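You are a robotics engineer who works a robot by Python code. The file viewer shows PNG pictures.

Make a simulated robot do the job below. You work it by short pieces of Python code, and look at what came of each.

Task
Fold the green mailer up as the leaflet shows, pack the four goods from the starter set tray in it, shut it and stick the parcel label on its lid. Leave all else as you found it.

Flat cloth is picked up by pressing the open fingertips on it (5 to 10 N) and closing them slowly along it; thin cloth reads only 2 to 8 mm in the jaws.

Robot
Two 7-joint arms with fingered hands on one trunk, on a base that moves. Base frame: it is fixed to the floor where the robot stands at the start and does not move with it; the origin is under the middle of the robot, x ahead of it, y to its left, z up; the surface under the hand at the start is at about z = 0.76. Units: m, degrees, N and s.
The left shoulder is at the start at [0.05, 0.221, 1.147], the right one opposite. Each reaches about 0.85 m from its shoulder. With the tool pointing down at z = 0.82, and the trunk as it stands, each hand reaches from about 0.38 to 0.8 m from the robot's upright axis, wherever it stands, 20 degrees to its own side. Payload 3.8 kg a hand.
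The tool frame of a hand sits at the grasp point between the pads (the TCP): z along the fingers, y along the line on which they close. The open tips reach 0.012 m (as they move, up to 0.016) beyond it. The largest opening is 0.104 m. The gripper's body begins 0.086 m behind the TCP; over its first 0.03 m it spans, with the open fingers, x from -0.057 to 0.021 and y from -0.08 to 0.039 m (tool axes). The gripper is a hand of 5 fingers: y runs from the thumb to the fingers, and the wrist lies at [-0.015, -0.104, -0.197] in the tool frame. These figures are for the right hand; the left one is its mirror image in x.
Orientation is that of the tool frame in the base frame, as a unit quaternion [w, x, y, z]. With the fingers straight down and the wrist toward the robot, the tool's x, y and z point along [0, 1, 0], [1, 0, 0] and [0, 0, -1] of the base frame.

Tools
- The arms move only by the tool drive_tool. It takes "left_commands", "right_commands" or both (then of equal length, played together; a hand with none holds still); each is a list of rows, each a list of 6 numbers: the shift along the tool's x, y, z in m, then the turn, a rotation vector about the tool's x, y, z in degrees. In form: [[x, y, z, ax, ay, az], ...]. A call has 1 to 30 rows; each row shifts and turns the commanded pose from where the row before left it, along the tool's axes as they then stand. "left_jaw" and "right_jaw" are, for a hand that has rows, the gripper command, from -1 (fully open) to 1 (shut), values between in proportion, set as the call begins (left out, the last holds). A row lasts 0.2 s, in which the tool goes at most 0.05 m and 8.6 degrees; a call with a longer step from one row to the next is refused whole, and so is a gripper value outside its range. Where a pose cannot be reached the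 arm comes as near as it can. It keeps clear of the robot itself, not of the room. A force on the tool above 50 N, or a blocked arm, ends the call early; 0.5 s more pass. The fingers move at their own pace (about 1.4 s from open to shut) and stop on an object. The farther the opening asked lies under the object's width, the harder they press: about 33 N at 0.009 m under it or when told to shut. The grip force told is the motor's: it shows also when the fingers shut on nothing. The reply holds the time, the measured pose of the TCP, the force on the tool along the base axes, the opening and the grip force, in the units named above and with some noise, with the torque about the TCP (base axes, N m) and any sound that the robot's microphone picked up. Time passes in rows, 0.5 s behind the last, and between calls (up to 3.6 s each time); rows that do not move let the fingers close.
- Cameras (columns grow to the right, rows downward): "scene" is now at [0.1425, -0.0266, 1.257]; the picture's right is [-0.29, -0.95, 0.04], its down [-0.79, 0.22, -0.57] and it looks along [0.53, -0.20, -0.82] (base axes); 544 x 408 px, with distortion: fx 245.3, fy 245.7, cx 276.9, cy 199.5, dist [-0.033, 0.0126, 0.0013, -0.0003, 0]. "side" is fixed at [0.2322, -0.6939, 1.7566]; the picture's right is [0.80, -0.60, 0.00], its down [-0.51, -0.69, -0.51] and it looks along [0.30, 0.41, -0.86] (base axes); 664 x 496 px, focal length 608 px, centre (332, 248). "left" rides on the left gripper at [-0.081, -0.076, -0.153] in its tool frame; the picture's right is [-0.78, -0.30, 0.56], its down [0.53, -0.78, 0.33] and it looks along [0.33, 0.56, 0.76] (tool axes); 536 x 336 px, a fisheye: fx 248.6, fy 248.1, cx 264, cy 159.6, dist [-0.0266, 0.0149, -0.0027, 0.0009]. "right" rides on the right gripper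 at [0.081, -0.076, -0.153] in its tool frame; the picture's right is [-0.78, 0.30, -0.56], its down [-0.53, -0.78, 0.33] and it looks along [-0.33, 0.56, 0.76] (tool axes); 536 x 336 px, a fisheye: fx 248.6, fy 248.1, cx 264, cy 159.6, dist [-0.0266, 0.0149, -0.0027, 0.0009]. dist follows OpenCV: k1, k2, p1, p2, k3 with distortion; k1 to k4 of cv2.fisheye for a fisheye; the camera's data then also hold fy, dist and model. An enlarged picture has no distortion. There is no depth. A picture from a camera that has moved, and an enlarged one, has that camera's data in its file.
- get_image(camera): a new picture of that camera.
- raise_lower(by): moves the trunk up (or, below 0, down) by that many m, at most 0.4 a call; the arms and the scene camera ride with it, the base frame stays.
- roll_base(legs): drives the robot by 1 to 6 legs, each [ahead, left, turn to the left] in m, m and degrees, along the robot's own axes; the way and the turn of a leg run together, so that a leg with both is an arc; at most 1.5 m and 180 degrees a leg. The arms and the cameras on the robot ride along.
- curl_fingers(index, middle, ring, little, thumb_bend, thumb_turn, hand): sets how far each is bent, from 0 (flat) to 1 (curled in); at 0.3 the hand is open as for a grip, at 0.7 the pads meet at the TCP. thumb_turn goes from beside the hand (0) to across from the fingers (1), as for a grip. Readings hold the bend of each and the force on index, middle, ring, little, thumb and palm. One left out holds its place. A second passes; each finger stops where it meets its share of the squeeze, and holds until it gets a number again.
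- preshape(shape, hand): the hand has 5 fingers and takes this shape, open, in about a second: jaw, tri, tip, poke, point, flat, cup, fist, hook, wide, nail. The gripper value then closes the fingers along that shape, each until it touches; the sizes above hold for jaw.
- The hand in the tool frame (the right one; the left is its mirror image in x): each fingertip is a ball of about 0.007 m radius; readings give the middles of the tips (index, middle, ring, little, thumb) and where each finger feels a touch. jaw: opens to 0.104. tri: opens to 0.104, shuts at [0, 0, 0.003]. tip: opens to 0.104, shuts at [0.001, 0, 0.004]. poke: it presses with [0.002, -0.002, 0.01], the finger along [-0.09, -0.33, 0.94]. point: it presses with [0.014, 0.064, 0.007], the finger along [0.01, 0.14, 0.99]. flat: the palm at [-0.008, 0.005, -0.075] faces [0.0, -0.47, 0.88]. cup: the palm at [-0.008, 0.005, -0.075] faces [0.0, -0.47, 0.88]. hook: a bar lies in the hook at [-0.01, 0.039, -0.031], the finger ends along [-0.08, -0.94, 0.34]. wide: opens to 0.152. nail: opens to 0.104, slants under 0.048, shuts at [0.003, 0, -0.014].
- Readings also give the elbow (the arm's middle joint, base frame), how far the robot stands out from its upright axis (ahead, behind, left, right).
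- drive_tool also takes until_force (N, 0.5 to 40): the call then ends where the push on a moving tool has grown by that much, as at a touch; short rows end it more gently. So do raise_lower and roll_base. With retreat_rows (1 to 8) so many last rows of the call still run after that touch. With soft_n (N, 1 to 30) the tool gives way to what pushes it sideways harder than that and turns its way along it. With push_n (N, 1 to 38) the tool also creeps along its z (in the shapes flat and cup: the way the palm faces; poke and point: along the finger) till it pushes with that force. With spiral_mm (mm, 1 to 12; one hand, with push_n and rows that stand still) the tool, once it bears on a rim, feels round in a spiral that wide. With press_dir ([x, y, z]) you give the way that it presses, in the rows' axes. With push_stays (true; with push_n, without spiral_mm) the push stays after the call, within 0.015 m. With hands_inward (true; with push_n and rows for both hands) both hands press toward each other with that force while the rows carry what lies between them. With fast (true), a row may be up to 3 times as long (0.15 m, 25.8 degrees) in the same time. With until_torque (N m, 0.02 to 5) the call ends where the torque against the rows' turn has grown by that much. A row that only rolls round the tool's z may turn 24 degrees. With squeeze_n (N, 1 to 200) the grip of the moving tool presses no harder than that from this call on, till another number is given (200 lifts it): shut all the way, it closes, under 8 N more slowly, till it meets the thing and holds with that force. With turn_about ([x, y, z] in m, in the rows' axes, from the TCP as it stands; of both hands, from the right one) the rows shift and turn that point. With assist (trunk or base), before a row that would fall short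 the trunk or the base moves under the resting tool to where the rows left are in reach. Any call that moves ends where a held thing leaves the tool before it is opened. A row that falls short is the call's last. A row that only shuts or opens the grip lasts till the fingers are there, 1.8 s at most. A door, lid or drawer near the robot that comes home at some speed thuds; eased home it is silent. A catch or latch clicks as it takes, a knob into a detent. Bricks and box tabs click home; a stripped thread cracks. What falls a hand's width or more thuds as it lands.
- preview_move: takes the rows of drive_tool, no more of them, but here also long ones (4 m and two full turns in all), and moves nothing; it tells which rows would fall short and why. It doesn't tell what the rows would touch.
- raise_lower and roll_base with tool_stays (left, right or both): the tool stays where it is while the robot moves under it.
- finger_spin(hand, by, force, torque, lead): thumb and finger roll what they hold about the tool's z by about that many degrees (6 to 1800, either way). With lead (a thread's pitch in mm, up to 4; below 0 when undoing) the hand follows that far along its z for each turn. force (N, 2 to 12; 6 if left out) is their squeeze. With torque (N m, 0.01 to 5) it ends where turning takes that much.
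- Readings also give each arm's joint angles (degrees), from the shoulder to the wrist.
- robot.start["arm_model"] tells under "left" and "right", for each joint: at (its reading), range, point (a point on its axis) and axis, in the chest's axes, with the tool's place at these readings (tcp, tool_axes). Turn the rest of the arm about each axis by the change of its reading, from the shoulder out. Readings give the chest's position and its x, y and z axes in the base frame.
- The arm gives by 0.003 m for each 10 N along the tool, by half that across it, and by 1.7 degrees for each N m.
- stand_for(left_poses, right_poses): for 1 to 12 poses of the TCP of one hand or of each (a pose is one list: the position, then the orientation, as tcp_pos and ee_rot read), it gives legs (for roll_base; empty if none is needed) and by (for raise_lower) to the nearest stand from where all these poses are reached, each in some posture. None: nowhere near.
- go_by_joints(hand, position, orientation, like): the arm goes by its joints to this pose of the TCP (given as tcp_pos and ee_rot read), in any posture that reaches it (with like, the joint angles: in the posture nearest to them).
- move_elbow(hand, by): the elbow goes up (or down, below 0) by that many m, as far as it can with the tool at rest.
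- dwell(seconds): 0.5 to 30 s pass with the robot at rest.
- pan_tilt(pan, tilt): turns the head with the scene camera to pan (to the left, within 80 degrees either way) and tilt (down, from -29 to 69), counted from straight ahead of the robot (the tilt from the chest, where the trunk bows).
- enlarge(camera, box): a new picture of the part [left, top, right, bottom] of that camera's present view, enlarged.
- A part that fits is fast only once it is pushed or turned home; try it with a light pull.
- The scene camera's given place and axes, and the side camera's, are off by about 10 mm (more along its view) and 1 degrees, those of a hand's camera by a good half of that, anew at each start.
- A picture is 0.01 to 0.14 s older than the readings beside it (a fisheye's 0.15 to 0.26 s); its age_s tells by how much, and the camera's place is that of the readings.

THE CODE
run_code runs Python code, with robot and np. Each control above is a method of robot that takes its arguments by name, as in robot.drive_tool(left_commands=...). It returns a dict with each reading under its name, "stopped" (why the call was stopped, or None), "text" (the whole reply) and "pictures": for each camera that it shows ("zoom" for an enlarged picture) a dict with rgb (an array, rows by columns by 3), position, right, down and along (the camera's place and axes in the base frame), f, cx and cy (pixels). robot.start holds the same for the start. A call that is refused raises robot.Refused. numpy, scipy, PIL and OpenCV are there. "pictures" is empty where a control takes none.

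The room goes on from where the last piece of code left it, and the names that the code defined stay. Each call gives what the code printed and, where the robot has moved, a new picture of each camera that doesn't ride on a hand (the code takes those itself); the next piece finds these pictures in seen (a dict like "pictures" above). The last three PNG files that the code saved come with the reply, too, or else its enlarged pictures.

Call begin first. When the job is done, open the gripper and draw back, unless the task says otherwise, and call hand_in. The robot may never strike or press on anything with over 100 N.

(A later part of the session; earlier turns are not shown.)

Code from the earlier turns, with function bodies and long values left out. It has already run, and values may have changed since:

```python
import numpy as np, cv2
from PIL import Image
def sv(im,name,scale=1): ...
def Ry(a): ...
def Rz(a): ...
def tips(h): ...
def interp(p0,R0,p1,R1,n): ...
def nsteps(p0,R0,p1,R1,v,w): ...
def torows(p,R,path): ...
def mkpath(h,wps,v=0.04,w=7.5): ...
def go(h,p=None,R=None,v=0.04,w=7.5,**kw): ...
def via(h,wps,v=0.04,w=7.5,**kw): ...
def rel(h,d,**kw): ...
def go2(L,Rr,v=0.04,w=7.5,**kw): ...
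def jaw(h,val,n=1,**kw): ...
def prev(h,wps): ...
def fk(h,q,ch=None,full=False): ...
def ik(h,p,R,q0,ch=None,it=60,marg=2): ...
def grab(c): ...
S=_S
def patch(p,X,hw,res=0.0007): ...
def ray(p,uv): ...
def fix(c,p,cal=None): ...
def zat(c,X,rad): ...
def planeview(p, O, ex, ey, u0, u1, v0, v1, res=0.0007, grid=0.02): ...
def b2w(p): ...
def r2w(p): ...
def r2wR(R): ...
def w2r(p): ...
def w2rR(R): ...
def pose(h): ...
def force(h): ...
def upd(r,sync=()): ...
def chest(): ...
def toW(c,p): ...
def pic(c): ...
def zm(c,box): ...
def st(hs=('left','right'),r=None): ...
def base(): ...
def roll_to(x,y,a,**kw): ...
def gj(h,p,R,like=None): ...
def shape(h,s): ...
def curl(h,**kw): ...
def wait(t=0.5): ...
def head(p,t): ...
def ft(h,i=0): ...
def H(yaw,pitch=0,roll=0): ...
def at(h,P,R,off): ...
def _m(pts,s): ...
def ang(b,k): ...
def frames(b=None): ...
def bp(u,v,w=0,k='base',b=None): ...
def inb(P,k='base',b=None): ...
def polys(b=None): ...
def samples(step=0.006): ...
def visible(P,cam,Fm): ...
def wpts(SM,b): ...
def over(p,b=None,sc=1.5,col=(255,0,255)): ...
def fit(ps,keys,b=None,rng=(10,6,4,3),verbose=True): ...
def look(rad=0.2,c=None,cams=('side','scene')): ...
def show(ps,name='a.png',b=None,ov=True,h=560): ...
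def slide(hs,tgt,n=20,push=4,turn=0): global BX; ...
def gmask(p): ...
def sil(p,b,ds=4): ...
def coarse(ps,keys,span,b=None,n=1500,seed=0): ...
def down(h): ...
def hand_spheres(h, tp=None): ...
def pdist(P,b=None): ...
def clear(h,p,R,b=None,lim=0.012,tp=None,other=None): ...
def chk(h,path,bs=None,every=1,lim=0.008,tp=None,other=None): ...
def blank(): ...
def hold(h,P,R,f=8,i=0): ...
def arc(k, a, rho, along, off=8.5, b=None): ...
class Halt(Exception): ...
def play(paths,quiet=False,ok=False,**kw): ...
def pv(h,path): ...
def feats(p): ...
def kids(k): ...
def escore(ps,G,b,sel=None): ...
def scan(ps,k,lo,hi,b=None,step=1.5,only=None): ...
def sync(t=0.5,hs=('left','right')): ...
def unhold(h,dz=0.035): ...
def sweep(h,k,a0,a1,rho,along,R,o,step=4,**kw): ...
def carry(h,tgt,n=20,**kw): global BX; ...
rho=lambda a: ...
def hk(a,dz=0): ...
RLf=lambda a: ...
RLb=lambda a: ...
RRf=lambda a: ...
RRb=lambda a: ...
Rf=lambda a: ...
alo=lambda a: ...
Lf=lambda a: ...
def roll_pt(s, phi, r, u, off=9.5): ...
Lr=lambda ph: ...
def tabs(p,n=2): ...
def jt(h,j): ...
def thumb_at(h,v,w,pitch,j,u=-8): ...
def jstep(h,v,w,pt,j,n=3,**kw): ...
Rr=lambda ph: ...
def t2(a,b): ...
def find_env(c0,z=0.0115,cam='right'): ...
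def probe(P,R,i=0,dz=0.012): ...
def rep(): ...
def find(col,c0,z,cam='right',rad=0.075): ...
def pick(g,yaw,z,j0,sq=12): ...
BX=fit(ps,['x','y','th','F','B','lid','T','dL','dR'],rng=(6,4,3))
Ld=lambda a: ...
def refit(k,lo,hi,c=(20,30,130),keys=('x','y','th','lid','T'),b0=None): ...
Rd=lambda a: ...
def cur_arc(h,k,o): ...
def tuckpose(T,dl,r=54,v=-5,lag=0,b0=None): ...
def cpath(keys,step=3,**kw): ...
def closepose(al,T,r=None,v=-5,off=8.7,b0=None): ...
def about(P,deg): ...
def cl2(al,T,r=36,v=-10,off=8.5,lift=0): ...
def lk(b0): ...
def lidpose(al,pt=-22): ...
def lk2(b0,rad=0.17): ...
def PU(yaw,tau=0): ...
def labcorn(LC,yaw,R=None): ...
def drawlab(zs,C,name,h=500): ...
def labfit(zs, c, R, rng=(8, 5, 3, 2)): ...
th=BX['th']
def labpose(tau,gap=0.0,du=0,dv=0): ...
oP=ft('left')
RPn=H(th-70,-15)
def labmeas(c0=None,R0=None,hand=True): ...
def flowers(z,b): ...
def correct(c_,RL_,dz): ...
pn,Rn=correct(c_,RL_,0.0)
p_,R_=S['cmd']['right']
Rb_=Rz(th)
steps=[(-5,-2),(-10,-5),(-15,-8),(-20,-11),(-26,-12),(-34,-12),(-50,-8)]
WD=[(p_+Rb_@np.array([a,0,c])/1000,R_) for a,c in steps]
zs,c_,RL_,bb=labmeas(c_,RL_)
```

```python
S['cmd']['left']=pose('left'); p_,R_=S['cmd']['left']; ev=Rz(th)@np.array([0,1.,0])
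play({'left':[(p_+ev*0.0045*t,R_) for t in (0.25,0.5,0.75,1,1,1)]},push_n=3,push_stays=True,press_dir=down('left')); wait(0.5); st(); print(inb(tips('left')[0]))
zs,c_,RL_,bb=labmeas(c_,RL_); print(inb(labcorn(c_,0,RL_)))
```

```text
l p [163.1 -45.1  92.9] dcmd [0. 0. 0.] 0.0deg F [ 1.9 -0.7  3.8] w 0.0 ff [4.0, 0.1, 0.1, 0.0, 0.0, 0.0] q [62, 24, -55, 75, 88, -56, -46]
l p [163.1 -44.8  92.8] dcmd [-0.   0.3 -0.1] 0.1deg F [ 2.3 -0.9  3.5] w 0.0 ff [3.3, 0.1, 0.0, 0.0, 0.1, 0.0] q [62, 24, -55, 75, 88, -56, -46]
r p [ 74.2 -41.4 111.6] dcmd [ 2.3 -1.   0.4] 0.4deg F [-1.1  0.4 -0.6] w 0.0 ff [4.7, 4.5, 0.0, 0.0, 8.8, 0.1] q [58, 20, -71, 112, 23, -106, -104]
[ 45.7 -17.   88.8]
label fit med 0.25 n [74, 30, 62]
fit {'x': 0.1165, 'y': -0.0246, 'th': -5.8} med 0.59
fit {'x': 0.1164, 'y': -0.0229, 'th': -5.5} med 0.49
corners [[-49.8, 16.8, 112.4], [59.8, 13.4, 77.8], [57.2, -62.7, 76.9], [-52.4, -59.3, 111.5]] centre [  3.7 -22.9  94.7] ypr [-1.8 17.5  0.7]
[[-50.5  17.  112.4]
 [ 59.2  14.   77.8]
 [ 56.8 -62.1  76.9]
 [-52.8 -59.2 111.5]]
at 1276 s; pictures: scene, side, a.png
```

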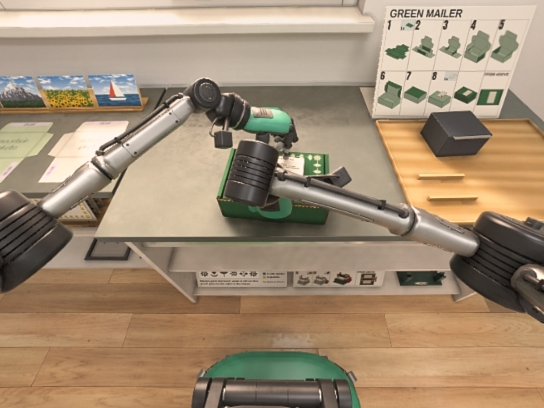

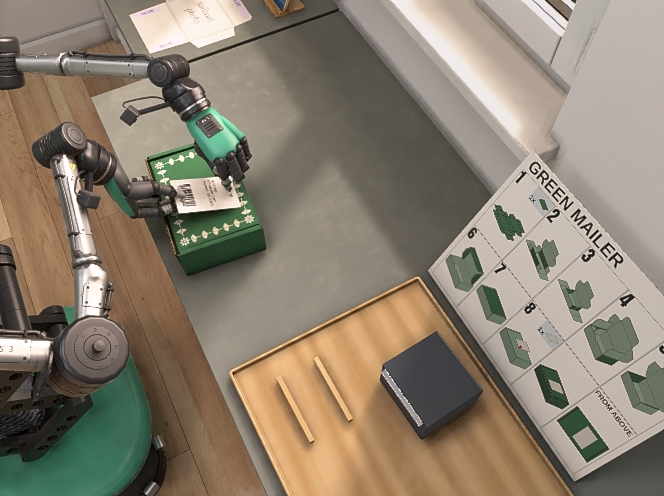

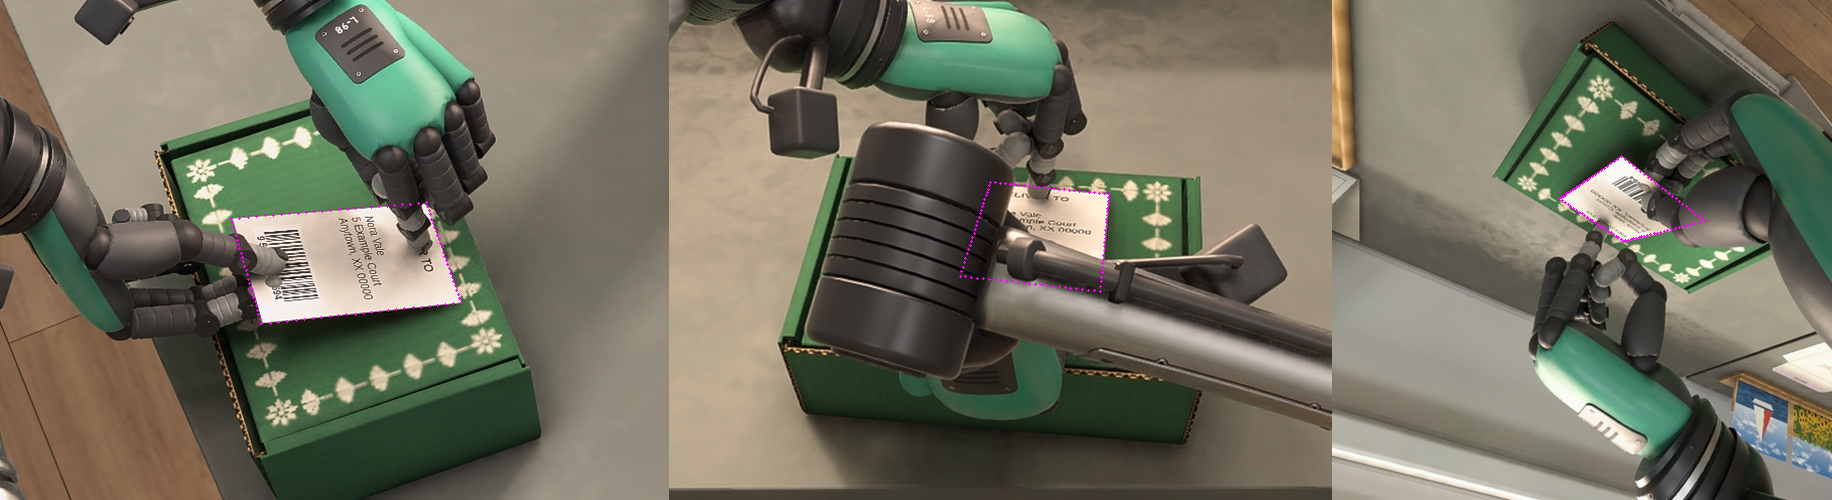

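```python
unhold('left',0.015); sync(0.5,('left',))
p_,R_=S['cmd']['right']; go('right',p_+ev*0.0008,Rz(1.9)@R_,w=0.7,quiet=True); wait(0.5)
RPn=H(th-70,-32); go('left',*at('left',bp(48.5,-18,101),RPn,oP),v=0.004,w=4)
zs,c_,RL_,bb=labmeas(c_,Rz(1.5)@RL_); print(inb(labcorn(c_,0,RL_))); print(clear('left',*at('left',bp(48.5,-18,87),RPn,oP),lim=0.03))
```

```text
l p [164.5 -44.4 103.9] dcmd [ 0.7 -1.1 -1.1] 0.3deg F [0.  0.  0.6] w 0.0 ff [0.0, 0.1, 0.1, 0.0, 0.0, 0.0] q [52, 25, -45, 77, 100, -51, -62]
label fit med 0.19 n [73, 32, 62]
fit {'x': 0.1168, 'y': -0.0247, 'th': -6.0} med 0.65
fit {'x': 0.1164, 'y': -0.023, 'th': -5.5} med 0.64
corners [[-51.8, 16.8, 113.8], [57.5, 19.3, 78.0], [59.0, -56.9, 77.2], [-50.3, -59.4, 113.0]] centre [  3.6 -20.   95.5] ypr [ 1.3 18.2  0.6]
[[-52.4  16.8 113.8]
 [ 56.8  19.7  78. ]
 [ 58.6 -56.4  77.2]
 [-50.7 -59.4 113. ]]
{'B:f0': 23, 'lid:f0': 4}
at 1281 s; pictures: scene, side, a.png
```

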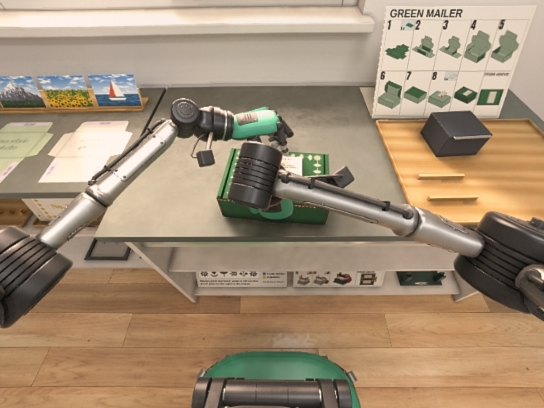

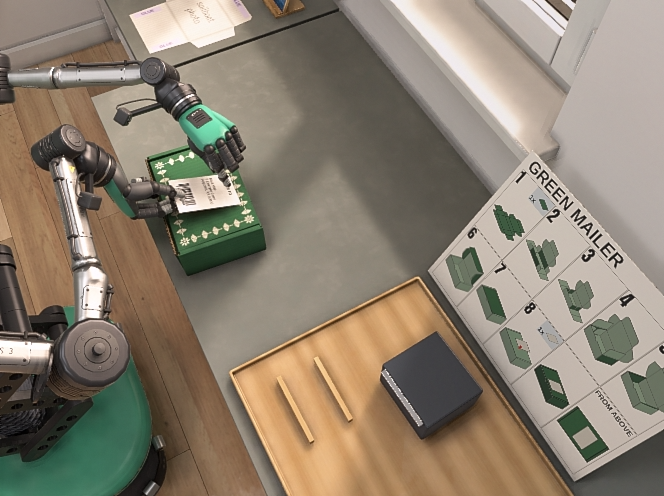

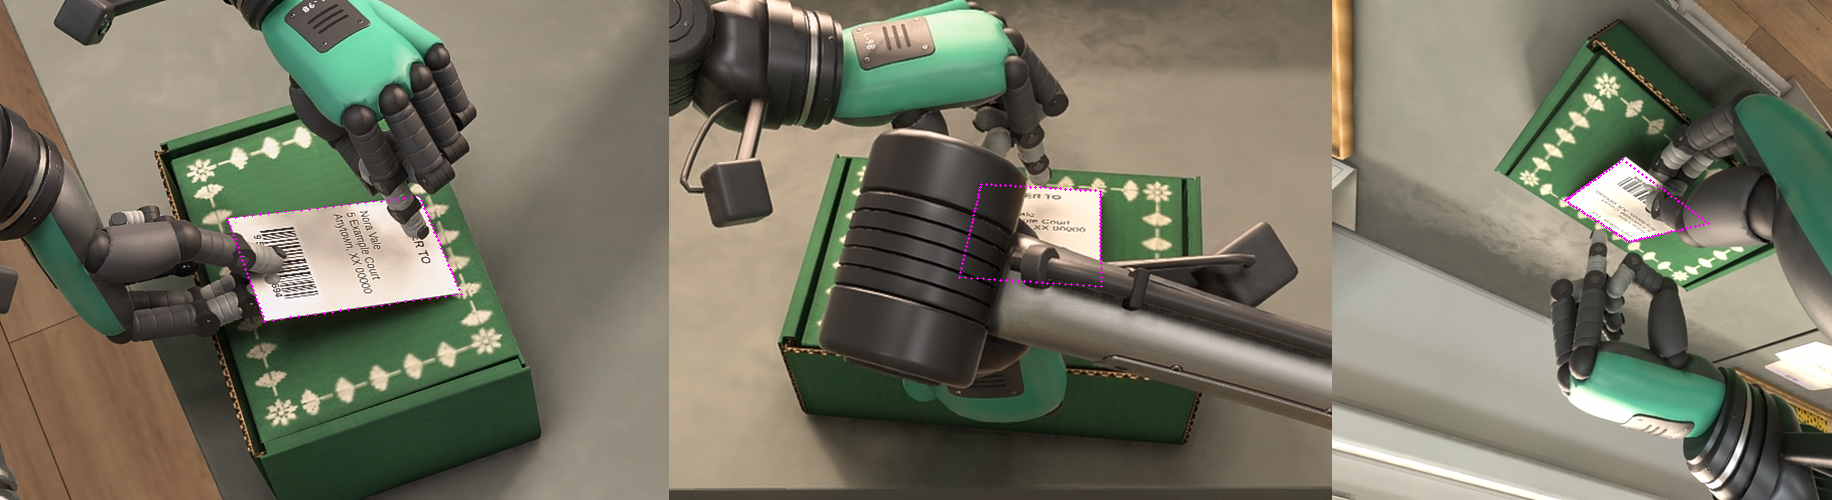

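```python
r=hold('left',bp(48.5,-18,79),RPn,f=2.5); wait(0.5); st(); print(inb(tips('left')[0]))
zs,c_,RL_,bb=labmeas(c_,RL_); print(inb(labcorn(c_,0,RL_)))
```

```text
l p [164.6 -43.7  89.2] dcmd [0. 0. 0.] 0.0deg F [-0.2 -0.2  1.9] w 0.0 ff [1.6, 0.1, 0.1, 0.0, 0.0, 0.0] q [51, 24, -44, 75, 101, -51, -64]
l p [164.7 -43.4  88.8] dcmd [ 0.   0.3 -0.4] 0.0deg F [-0.2  0.2  1.4] w 0.0 ff [1.5, 0.1, 0.0, 0.0, 0.0, 0.1] q [51, 24, -44, 75, 101, -51, -64]
r p [ 72.1 -40.7 111.8] dcmd [ 0.2 -1.   0.6] 0.3deg F [0.6 0.4 0.6] w 0.0 ff [3.7, 4.7, 0.0, 0.0, 8.3, 0.1] q [58, 20, -71, 113, 24, -105, -106]
[ 48.7 -18.5  85.1]
label fit med 0.19 n [63, 28, 54]
fit {'x': 0.1165, 'y': -0.0247, 'th': -5.7} med 0.58
fit {'x': 0.1164, 'y': -0.0231, 'th': -5.4} med 0.64
corners [[-51.6, 17.0, 113.7], [57.2, 19.1, 76.5], [58.5, -57.1, 76.0], [-50.3, -59.2, 113.2]] centre [  3.5 -20.1  94.9] ypr [ 1.1 18.9  0.4]
[[-52.2  17.  113.7]
 [ 56.6  19.5  76.5]
 [ 58.2 -56.7  76. ]
 [-50.6 -59.2 113.2]]
at 1284 s; pictures: scene, side, a.png
```

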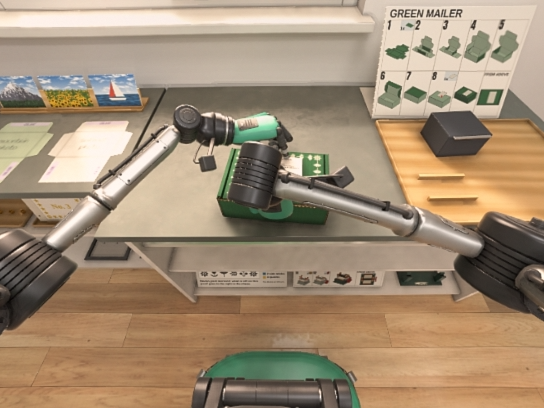

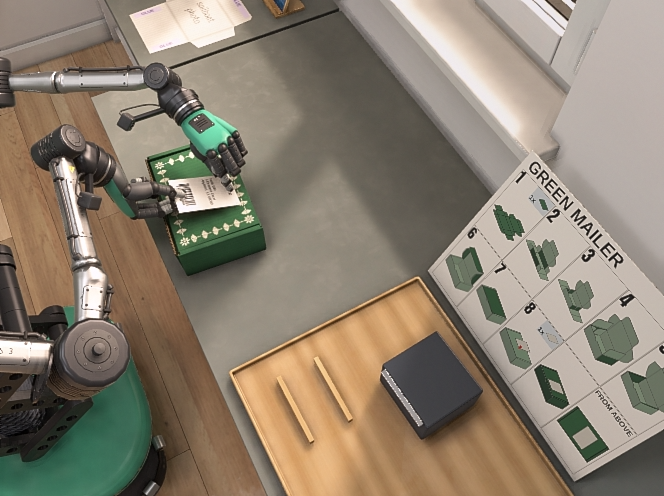

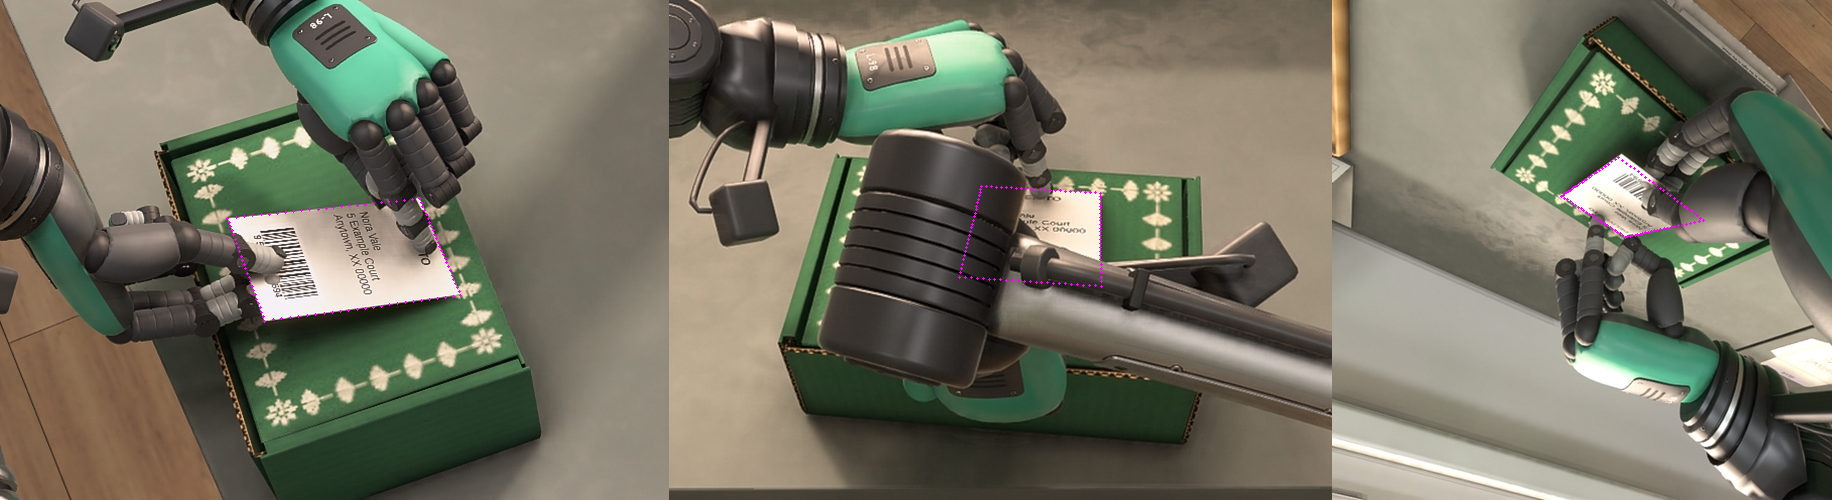

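```python
curl('right',thumb_bend=0.5); wait(0.5); st(); print(inb(tips('right'))[[0,1,4]])
zs,c_,RL_,bb=labmeas(c_,RL_); print(inb(labcorn(c_,0,RL_)))
p_,R_=S['cmd']['right']; WD=[(p_+Rb_@np.array([a,0,c])/1000,R_) for a,c in steps]; chk('right',WD,lim=0.012)
```

```text
l p [165.6 -42.4  88.6] dcmd [ 0.9  1.3 -0.6] 0.0deg F [ 1.5 -1.   2.6] w 0.0 ff [2.7, 0.0, 0.1, 0.1, 0.1, 0.0] q [51, 24, -44, 75, 101, -51, -64]
r p [ 72.  -40.6 111.8] dcmd [ 0.1 -1.   0.6] 0.3deg F [-0.   0.7  0. ] w 0.0259 ff [0.1, 0.1, 0.0, 0.1, 0.0, 0.0] q [58, 20, -72, 113, 24, -105, -106]
[[-41.1 -30.5 103.5]
 [-41.7 -13.  103.6]
 [-28.  -14.8 138.1]]
label fit med 0.29 n [63, 27, 68]
fit {'x': 0.117, 'y': -0.0245, 'th': -6.1} med 0.66
fit {'x': 0.1164, 'y': -0.0234, 'th': -5.4} med 0.88
corners [[-51.7, 18.0, 111.4], [57.6, 19.3, 75.6], [58.7, -56.9, 76.0], [-50.6, -58.2, 111.9]] centre [  3.5 -19.5  93.7] ypr [ 0.7 18.2 -0.4]
[[-52.3  17.6 111.4]
 [ 56.9  19.4  75.6]
 [ 58.4 -56.7  76. ]
 [-50.9 -58.6 111.9]]
0 {'F:f0': 9, 'F:f1': 4, 'lid:f1': 9, 'T:f1': 9}  
1 {'F:f0': 7, 'F:f1': 2, 'lid:f1': 8, 'T:f1': 8}  
2 {'F:f0': 6, 'F:f1': 3, 'lid:f0': 10, 'lid:f1': 7, 'T:f0': 10, 'T:f1': 7}  
3 {'F:f0': 4, 'F:f1': 1, 'lid:f0': 9, 'lid:f1': 6, 'T:f0': 9, 'T:f1': 6}  
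4 {'F:f0': 5, 'F:f1': 3, 'lid:f0': 9, 'lid:f1': 8, 'T:f0': 9, 'T:f1': 8}  
5 {'F:f0': 6, 'F:f1': 5, 'lid:f0': 11, 'lid:f1': 11, 'T:f0': 11, 'T:f1': 11}  
6 {}
at 1285 s; pictures: scene, side, a.png
```

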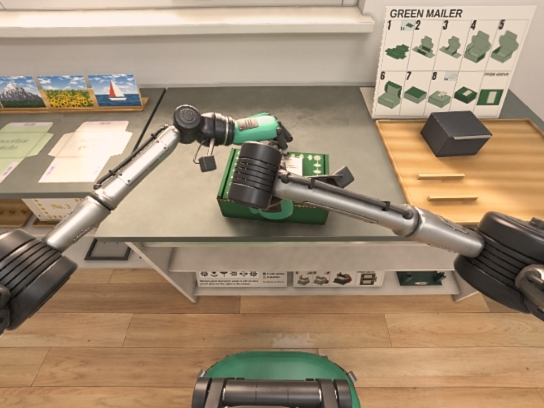

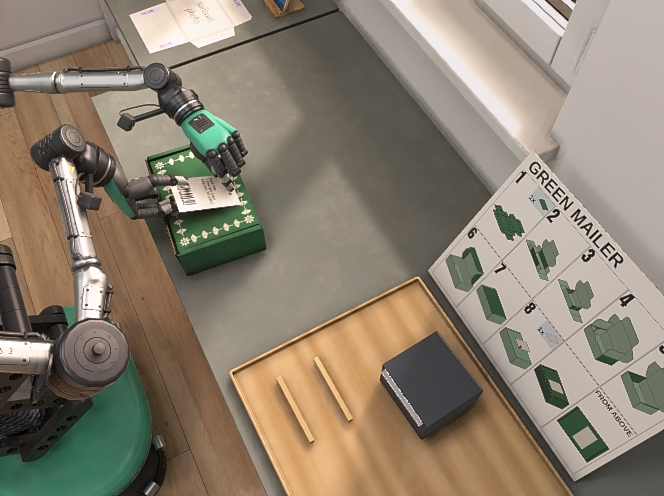

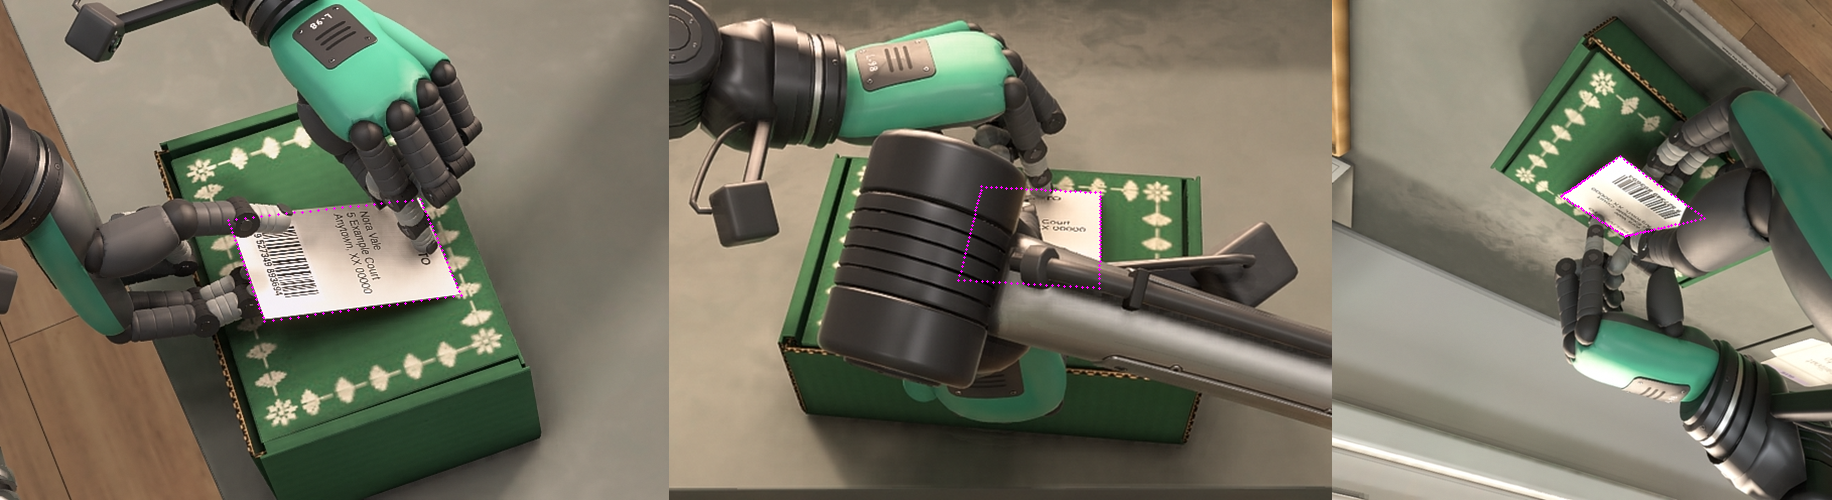

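```python
steps=[(-5,-1.5),(-10,-4),(-15,-7),(-20,-9.5),(-26,-11),(-34,-11),(-48,-7)]
WD=[(p_+Rb_@np.array([a,0,c])/1000,R_) for a,c in steps]
pl=mkpath('right',WD,v=0.002)
r=play({'right':pl},ok=True)
if r['stopped']:
    print('stopped at',inb(tips('right'))[[0,1]])
wait(0.5); st()
zs,c_,RL_,bb=labmeas(bp(0,-19.5,75.5),Rz(th+0.7)@Ry(-1.7)); print(inb(labcorn(c_,0,RL_))); print(inb(tips('right'))[[0,1,4]])
```

```text
r p [ 24.5 -34.7 104.2] dcmd [0.3 0.2 0. ] 0.1deg F [0.2 0.2 0.2] w 0.0279 ff [0.0, 0.0, 0.1, 0.0, 0.0, 0.0] q [56, 20, -75, 120, 21, -109, -100]
l p [163.4 -44.3  84.7] dcmd [-1.2 -0.6 -4.5] 0.0deg F [0.6 0.1 2.7] w 0.0 ff [2.5, 0.0, 0.1, 0.0, 0.1, 0.1] q [50, 24, -44, 75, 101, -51, -65]
r p [ 24.7 -34.6 104.3] dcmd [0.5 0.2 0.1] 0.3deg F [-0.5  0.7  0.6] w 0.0279 ff [0.0, 0.2, 0.1, 0.0, 0.0, 0.0] q [56, 20, -75, 120, 21, -109, -100]
label fit med 0.15 n [74, 60, 83]
fit {'x': 0.1163, 'y': -0.0247, 'th': -5.6} med 0.33
fit {'x': 0.1167, 'y': -0.0243, 'th': -6.0} med 0.77
corners [[-59.8, 19.0, 74.0], [55.1, 21.7, 77.5], [56.9, -54.5, 77.0], [-58.0, -57.1, 73.5]] centre [ -1.4 -17.7  75.5] ypr [ 1.3 -1.7  0.4]
[[-59.9  18.3  74. ]
 [ 55.   20.4  77.5]
 [ 56.5 -55.7  77. ]
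 [-58.5 -57.9  73.5]]
[[-88.8 -29.3  96. ]
 [-89.3 -11.8  96.1]
 [-75.4 -13.1 132.9]]
at 1292 s; pictures: scene, side, a.png
```

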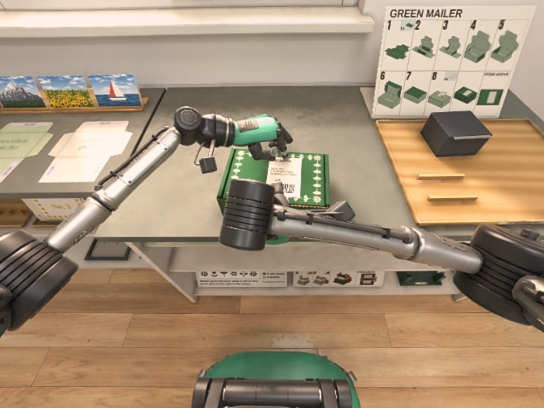

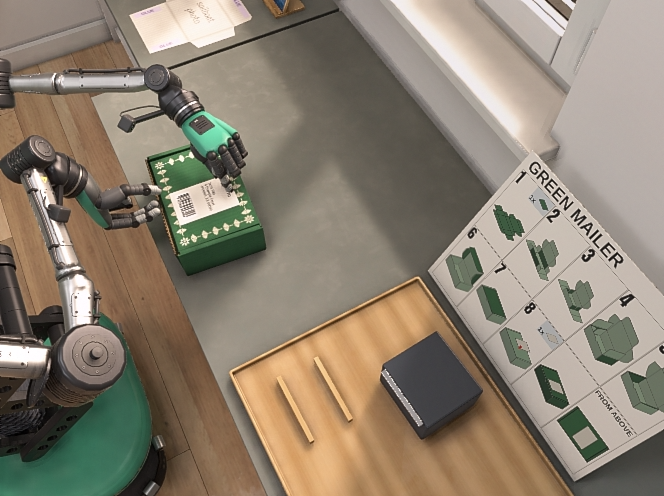

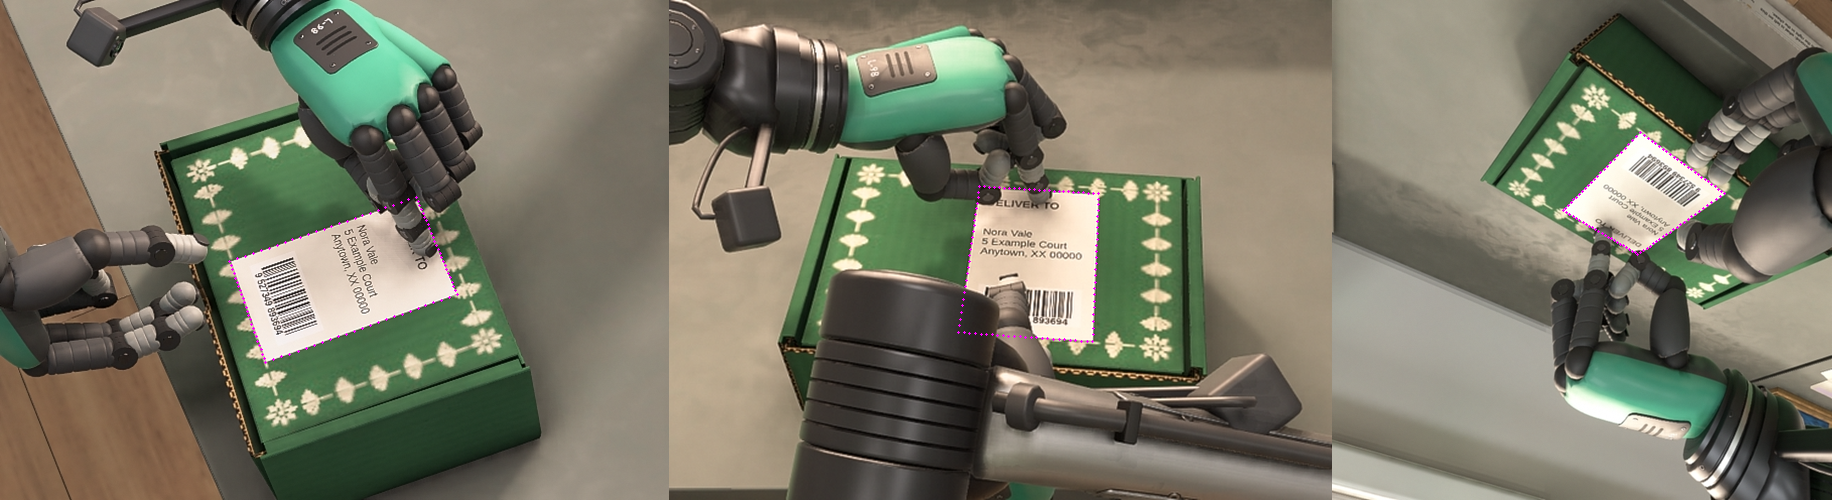

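```python
p_,R_=S['cmd']['right']
via('right',[(p_+[0,-0.03,0.04],R_),((0.06,-0.30,0.22),PU(0,5))],v=0.03,quiet=True)
def snd(r): return [l for l in r['text'].split('\n') if any(k in l for k in('sound','click','thud','heard'))]
S['cmd']['left']=pose('left')
r=play({'left':[S['cmd']['left']]*8},push_n=10,press_dir=down('left')); print(snd(r))
unhold('left',0.016); sync(0.5,('left',))
RPn=H(th-65,-26)
for u,v in ((0,-19),(-44,-19)):
    w=77.3-(76.5-u)*np.tan(np.radians(1.7))
    go('left',*at('left',bp(u,v,w+20),RPn,oP),v=0.015,quiet=True)
    go('left',*at('left',bp(u,v,w+9),RPn,oP),v=0.005,quiet=True)
    r=play({'left':[S['cmd']['left']]*12},push_n=11,press_dir=down('left')); print(inb(tips('left')[0]),snd(r))
    unhold('left',0.016); sync(0.5,('left',))
zs,c_,RL_,bb=labmeas(c_,RL_,hand=False); print(inb(labcorn(c_,0,RL_)))
```

```text
r p [  49.5 -212.8  190.7] dcmd [-10.5  87.2 -29.3] 6.8deg F [ 0.3  0.9 -0.3] w 0.0279 ff [0.1, 0.1, 0.0, 0.0, 0.0, 0.0] q [52, 63, -56, 144, 31, -89, -110]
  !! ['right hand out of reach, approached as far as the arm can: row 8 (row 8: joint 4 at its end (1 is at the shoulder); short by 0.009 m and 1.0 degrees)']
Traceback (most recent call last):
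  File "code184", line 2, in <module>
    via('right',[(p_+[0,-0.03,0.04],R_),((0.06,-0.30,0.22),PU(0,5))],v=0.03,quiet=True)
    ~~~^^^^^^^^^^^^^^^^^^^^^^^^^^^^^^^^^^^^^^^^^^^^^^^^^^^^^^^^^^^^^^^^^^^^^^^^^^^^^^^^
Halt: stopped
at 1294 s; pictures: scene, side
```

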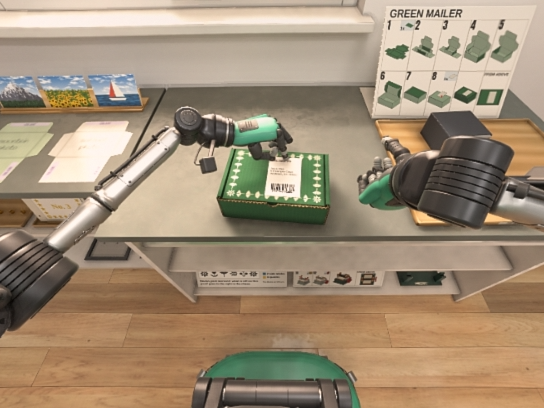

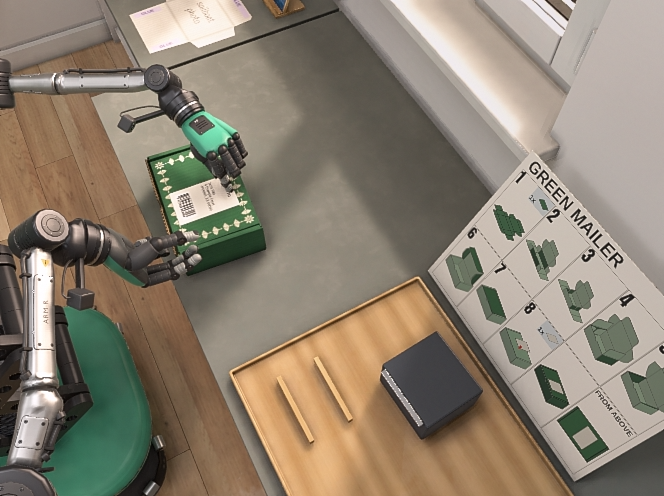

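```python
via('right',[((0.13,-0.26,0.20),PU(0,5)),((0.15,-0.40,0.22),PU(0,5))],v=0.03)
def snd(r): return [l for l in r['text'].split('\n') if any(k in l for k in('sound','click','thud','heard'))]
S['cmd']['left']=pose('left')
r=play({'left':[S['cmd']['left']]*8},push_n=10,press_dir=down('left')); print(snd(r))
unhold('left',0.016); sync(0.5,('left',))
RPn=H(th-65,-26)
def dab(u,v,f=11):
    w=77.3-(76.5-u)*np.tan(np.radians(1.7))
    go('left',*at('left',bp(u,v,w+20),RPn,oP),v=0.015,quiet=True)
    go('left',*at('left',bp(u,v,w+9),RPn,oP),v=0.005,quiet=True)
    r=play({'left':[S['cmd']['left']]*12},push_n=f,press_dir=down('left'),quiet=True); print(inb(tips('left')[0]),np.round(force('left'),1),snd(r))
    unhold('left',0.016); sync(0.5,('left',))
dab(0,-19); dab(-44,-19)
zs,c_,RL_,bb=labmeas(c_,RL_,hand=False); print(inb(labcorn(c_,0,RL_)))
```

```text
r p [ 151.2 -400.8  221.3] dcmd [ 1.2 -0.8  1.3] 0.5deg F [-0.7  0.2 -0.2] w 0.0279 ff [0.0, 0.0, 0.1, 0.0, 0.0, 0.1] q [50, 89, -48, 121, 54, -46, -134]
l p [164.4 -44.6  82.8] dcmd [0. 0. 0.] 0.0deg F [-0.7  0.7  9.8] w 0.0 ff [9.7, 0.0, 0.0, 0.1, 0.0, 0.0] q [50, 23, -44, 74, 101, -51, -66]
[]
[ -2.  -22.6  80.7] [-1.4  0.4 10.5] []
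[-44.8 -21.5  79.8] [-1.9  2.6 10.8] []
label fit med 0.20 n [80, 58]
fit {'x': 0.1164, 'y': -0.025, 'th': -5.6} med 0.31
fit {'x': 0.1161, 'y': -0.025, 'th': -5.4} med 0.40
corners [[-59.1, 20.4, 74.0], [55.9, 22.0, 76.9], [57.0, -54.2, 76.7], [-58.0, -55.8, 73.9]] centre [ -1.  -16.9  75.4] ypr [ 0.8 -1.4  0.1]
[[-59.9  18.3  74. ]
 [ 55.   20.5  76.9]
 [ 56.5 -55.6  76.7]
 [-58.4 -57.9  73.9]]
at 1314 s; pictures: scene, side, a.png
```

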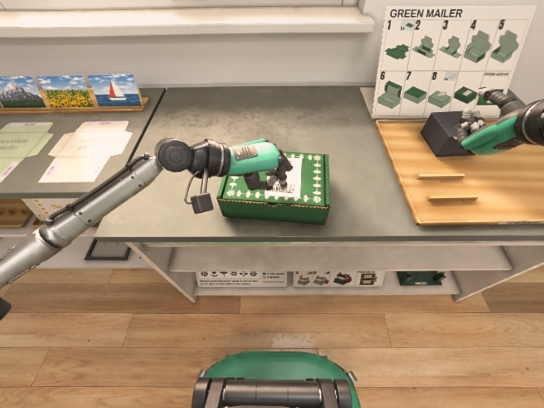

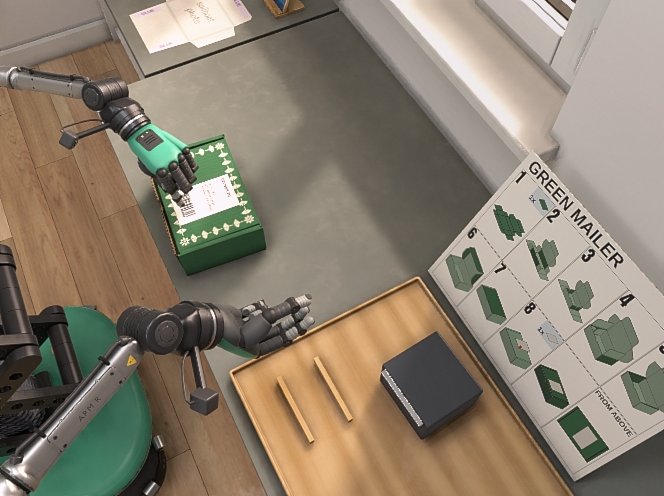

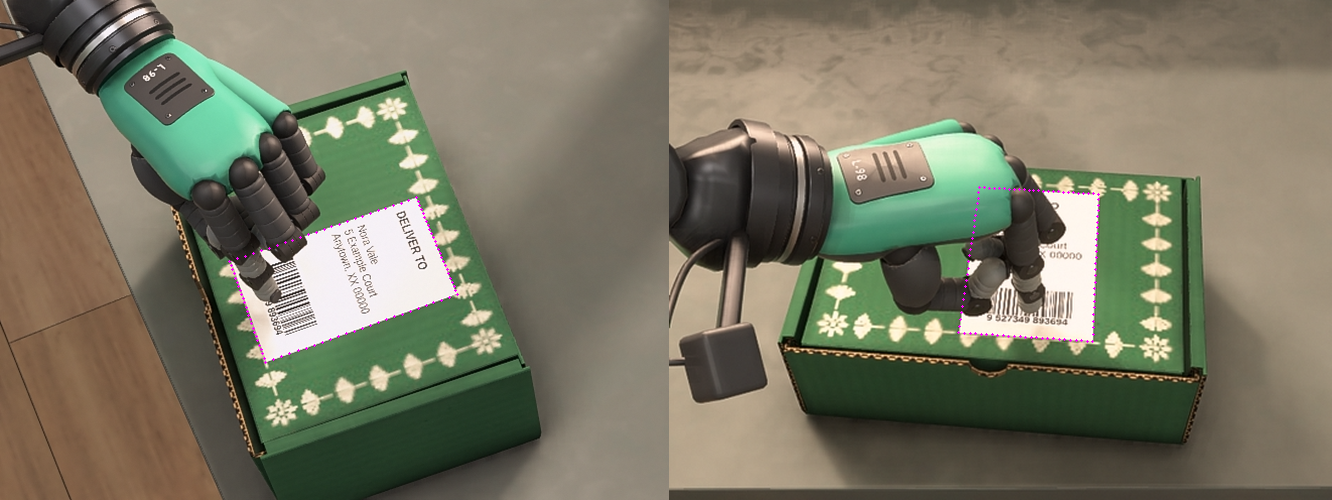

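```python
for u,v in ((-48,9),(-17,9),(14,10),(45,11),(22,-16),(46,-43),(14,-44),(-17,-44),(-48,-45),(-24,-17)):
    dab(u,v,10)
zs,c_,RL_,bb=labmeas(c_,RL_,hand=False); print(inb(labcorn(c_,0,RL_)))
```

```text
[-49.2   7.6  78.3] [-0.9  0.3  9.1] []
[-18.4  12.3  80. ] [-2.2  3.3 10.2] []
[13.6 10.5 81.6] [-1.2  3.6  9.4] []
[42.9 10.4 83.1] [-1.   2.2 11.6] []
[ 20.6 -15.9  79.5] [-0.4  0.1  9.3] []
[ 45.5 -41.3  81.5] [-0.9  1.6  9.8] []
[ 13.2 -43.4  81.5] [-1.4  1.5 10.5] []
[-18.2 -46.2  81.4] [0.1 0.9 9.9] []
[-49.5 -45.6  79. ] [-2.3  1.1  9.9] []
[-25.4 -17.   79.4] [-0.5  1.4  8.7] []
label fit med 0.14 n [79, 58]
fit {'x': 0.1164, 'y': -0.0251, 'th': -5.6} med 0.31
fit {'x': 0.1162, 'y': -0.0252, 'th': -5.4} med 0.37
corners [[-59.1, 20.3, 73.9], [55.8, 22.1, 77.0], [57.0, -54.1, 76.9], [-57.9, -55.9, 73.8]] centre [ -1.  -16.9  75.4] ypr [ 0.9 -1.5  0.1]
[[-59.8  18.1  73.9]
 [ 55.2  20.4  77. ]
 [ 56.7 -55.8  76.9]
 [-58.3 -58.   73.8]]
at 1379 s; pictures: scene, side, a.png
```

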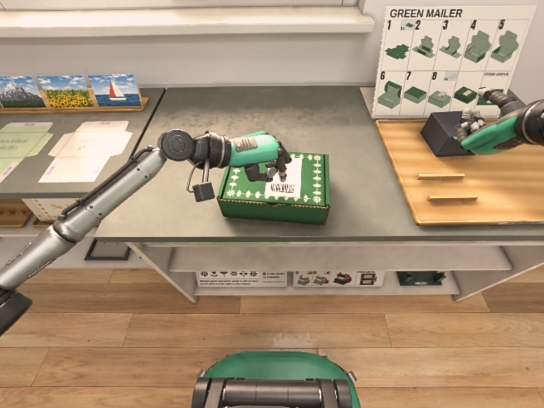

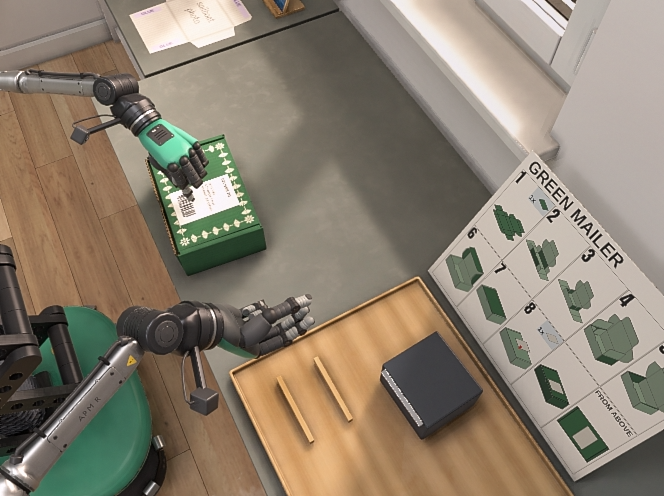

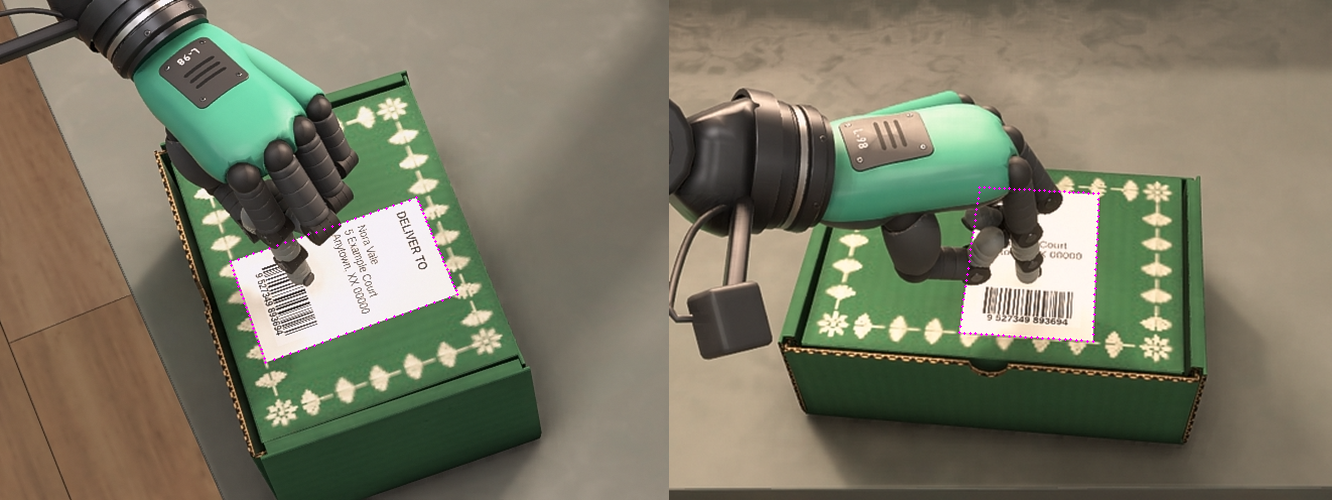

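```python
RT=H(th-65,-42); print(clear('left',*at('left',bp(0,-19,83),RT,oP),lim=0.012))
go('left',*at('left',bp(0,-19,97),RT,oP),v=0.01,w=4,quiet=True); go('left',*at('left',bp(0,-19,85),RT,oP),v=0.004,quiet=True)
play({'left':[S['cmd']['left']]*8},push_n=2.5,press_dir=down('left'),quiet=True); t0=inb(tips('left')[0])
p_,R_=S['cmd']['left']; d=Rz(th)@np.array([0.009,-0.004,0])
play({'left':[(p_+d*t,R_) for t in np.linspace(0.1,1,10)]},push_n=2.5,press_dir=down('left')); print(t0,inb(tips('left')[0]))
unhold('left',0.02); sync(0.5,('left',))
zs,c_,RL_,bb=labmeas(c_,RL_,hand=False); print(inb(labcorn(c_,0,RL_)))
```

```text
{'lid:f0': 1}
l p [122.8 -43.6  84.9] dcmd [0. 0. 0.] 0.0deg F [-0.3  0.1  1.5] w 0.0 ff [1.1, 0.0, 0.1, 0.1, 0.0, 0.0] q [34, 26, -36, 89, 102, -43, -68]
[ -1.7 -19.   81. ] [  6.6 -22.3  81.6]
label fit med 0.15 n [81, 69]
fit {'x': 0.1164, 'y': -0.025, 'th': -5.7} med 0.49
fit {'x': 0.1162, 'y': -0.025, 'th': -5.5} med 0.41
corners [[-59.1, 20.2, 73.8], [55.8, 22.1, 76.7], [57.1, -54.1, 76.7], [-57.9, -56.0, 73.8]] centre [ -1.  -17.   75.2] ypr [ 1.  -1.5  0. ]
[[-59.8  18.1  73.8]
 [ 55.1  20.5  76.7]
 [ 56.7 -55.7  76.7]
 [-58.3 -58.   73.8]]
at 1387 s; pictures: scene, side, a.png
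```

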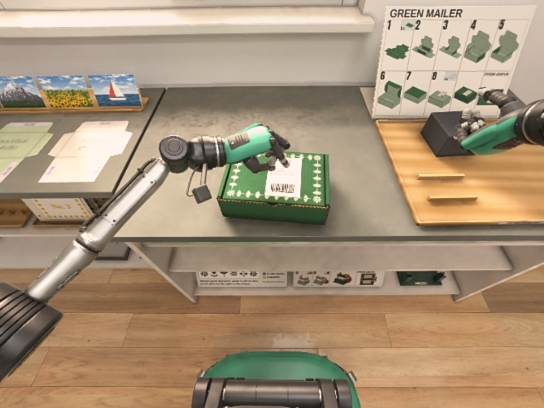

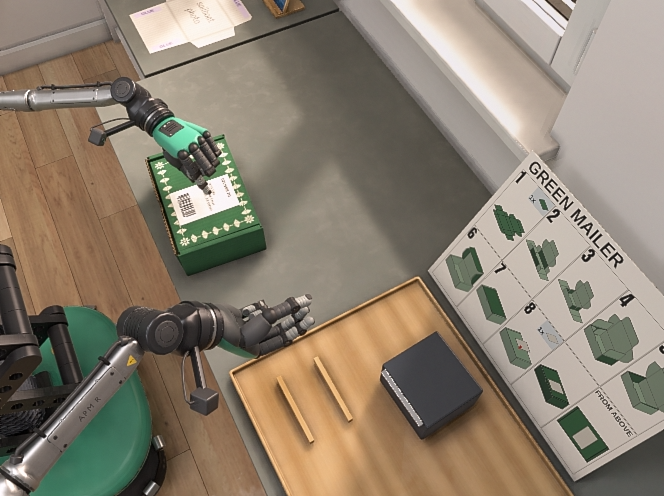

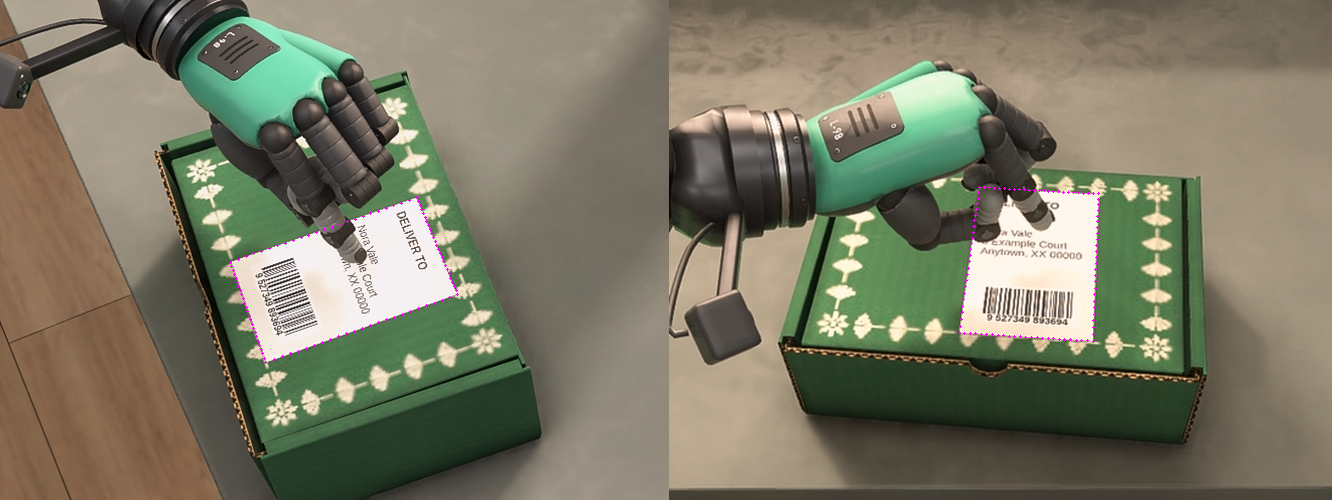

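```python
rel('left',[0,0,0.08],v=0.02,quiet=True)
pl=mkpath('left',[((0.12,0.15,0.25),H(-55,-15)),((0.03,0.33,0.27),H(-40,0))]); pv('left',pl); play({'left':pl},ok=True)
shape('left','jaw'); jaw('left',-1,4,quiet=True)
go('right',(0.13,-0.47,0.27),PU(0,5),v=0.03,ok=True)
shape('right','jaw'); jaw('right',-1,4,quiet=True)
wait(15); st()
ps,b=lk2(dict(BX))
Fw=flowers(ps[0],BX); zs,c_,RL_,bb=labmeas(c_,RL_,hand=False); print('label centre from lid centre',np.round(Rz(-5.35).T@(c_-Fw.mean(0))*1000,1))
show(ps,'a.png',b,ov=False,h=650)
sv(np.hstack([np.array(Image.fromarray(robot.start['pictures']['side']['rgb'])),pic('side')['rgb']]),'b.png',1.4)
```

```text
left ['every row is in reach']
l p [ 27.4 328.6 269.7] dcmd [-2.6 -1.4 -0.3] 0.6deg F [-0.5  1.2  0.3] w 0.0 ff [0.1, 0.1, 0.1, 0.0, 0.1, 0.0] q [43, 100, -26, 114, 115, -60, -23]
r p [ 128.3 -469.   271.3] dcmd [-1.7  1.   1.3] 0.1deg F [-0.2 -0.8  0.3] w 0.0279 ff [0.1, 0.1, 0.0, 0.0, 0.0, 0.1] q [51, 102, -47, 118, 75, -38, -150]
l p [ 27.4 328.5 269.3] dcmd [-2.6 -1.5 -0.7] 0.6deg F [-0.4 -0.3 -0.6] w 0.0987 ff [0.0, 0.1, 0.0, 0.0, 0.0, 0.0] q [43, 100, -26, 114, 115, -60, -23]
r p [ 128.3 -468.5  271.2] dcmd [-1.7  1.5  1.2] 0.2deg F [ 0.1 -0.5  0.2] w 0.0961 ff [0.0, 0.0, 0.0, 0.1, 0.0, 0.0] q [51, 102, -47, 118, 74, -39, -150]
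fit {'x': 0.1165, 'y': -0.0239, 'th': -5.4, 'lid': 91.8, 'B': 90.9, 'F': 88.5} med 0.71
alpha -2.7 front edge [-74.   -0.   69.1]
label fit med 0.06 n [80, 82]
fit {'x': 0.1166, 'y': -0.0245, 'th': -5.8} med 0.67
fit {'x': 0.1165, 'y': -0.0234, 'th': -5.5} med 0.68
corners [[-59.5, 18.2, 74.2], [55.5, 20.3, 76.9], [56.9, -55.9, 76.8], [-58.1, -58.0, 74.2]] centre [ -1.3 -18.8  75.5] ypr [ 1.  -1.3  0. ]
label centre from lid centre [ -3.3 -18.3   0.6]
at 1416 s; pictures: scene, side, a.png, b.png
```

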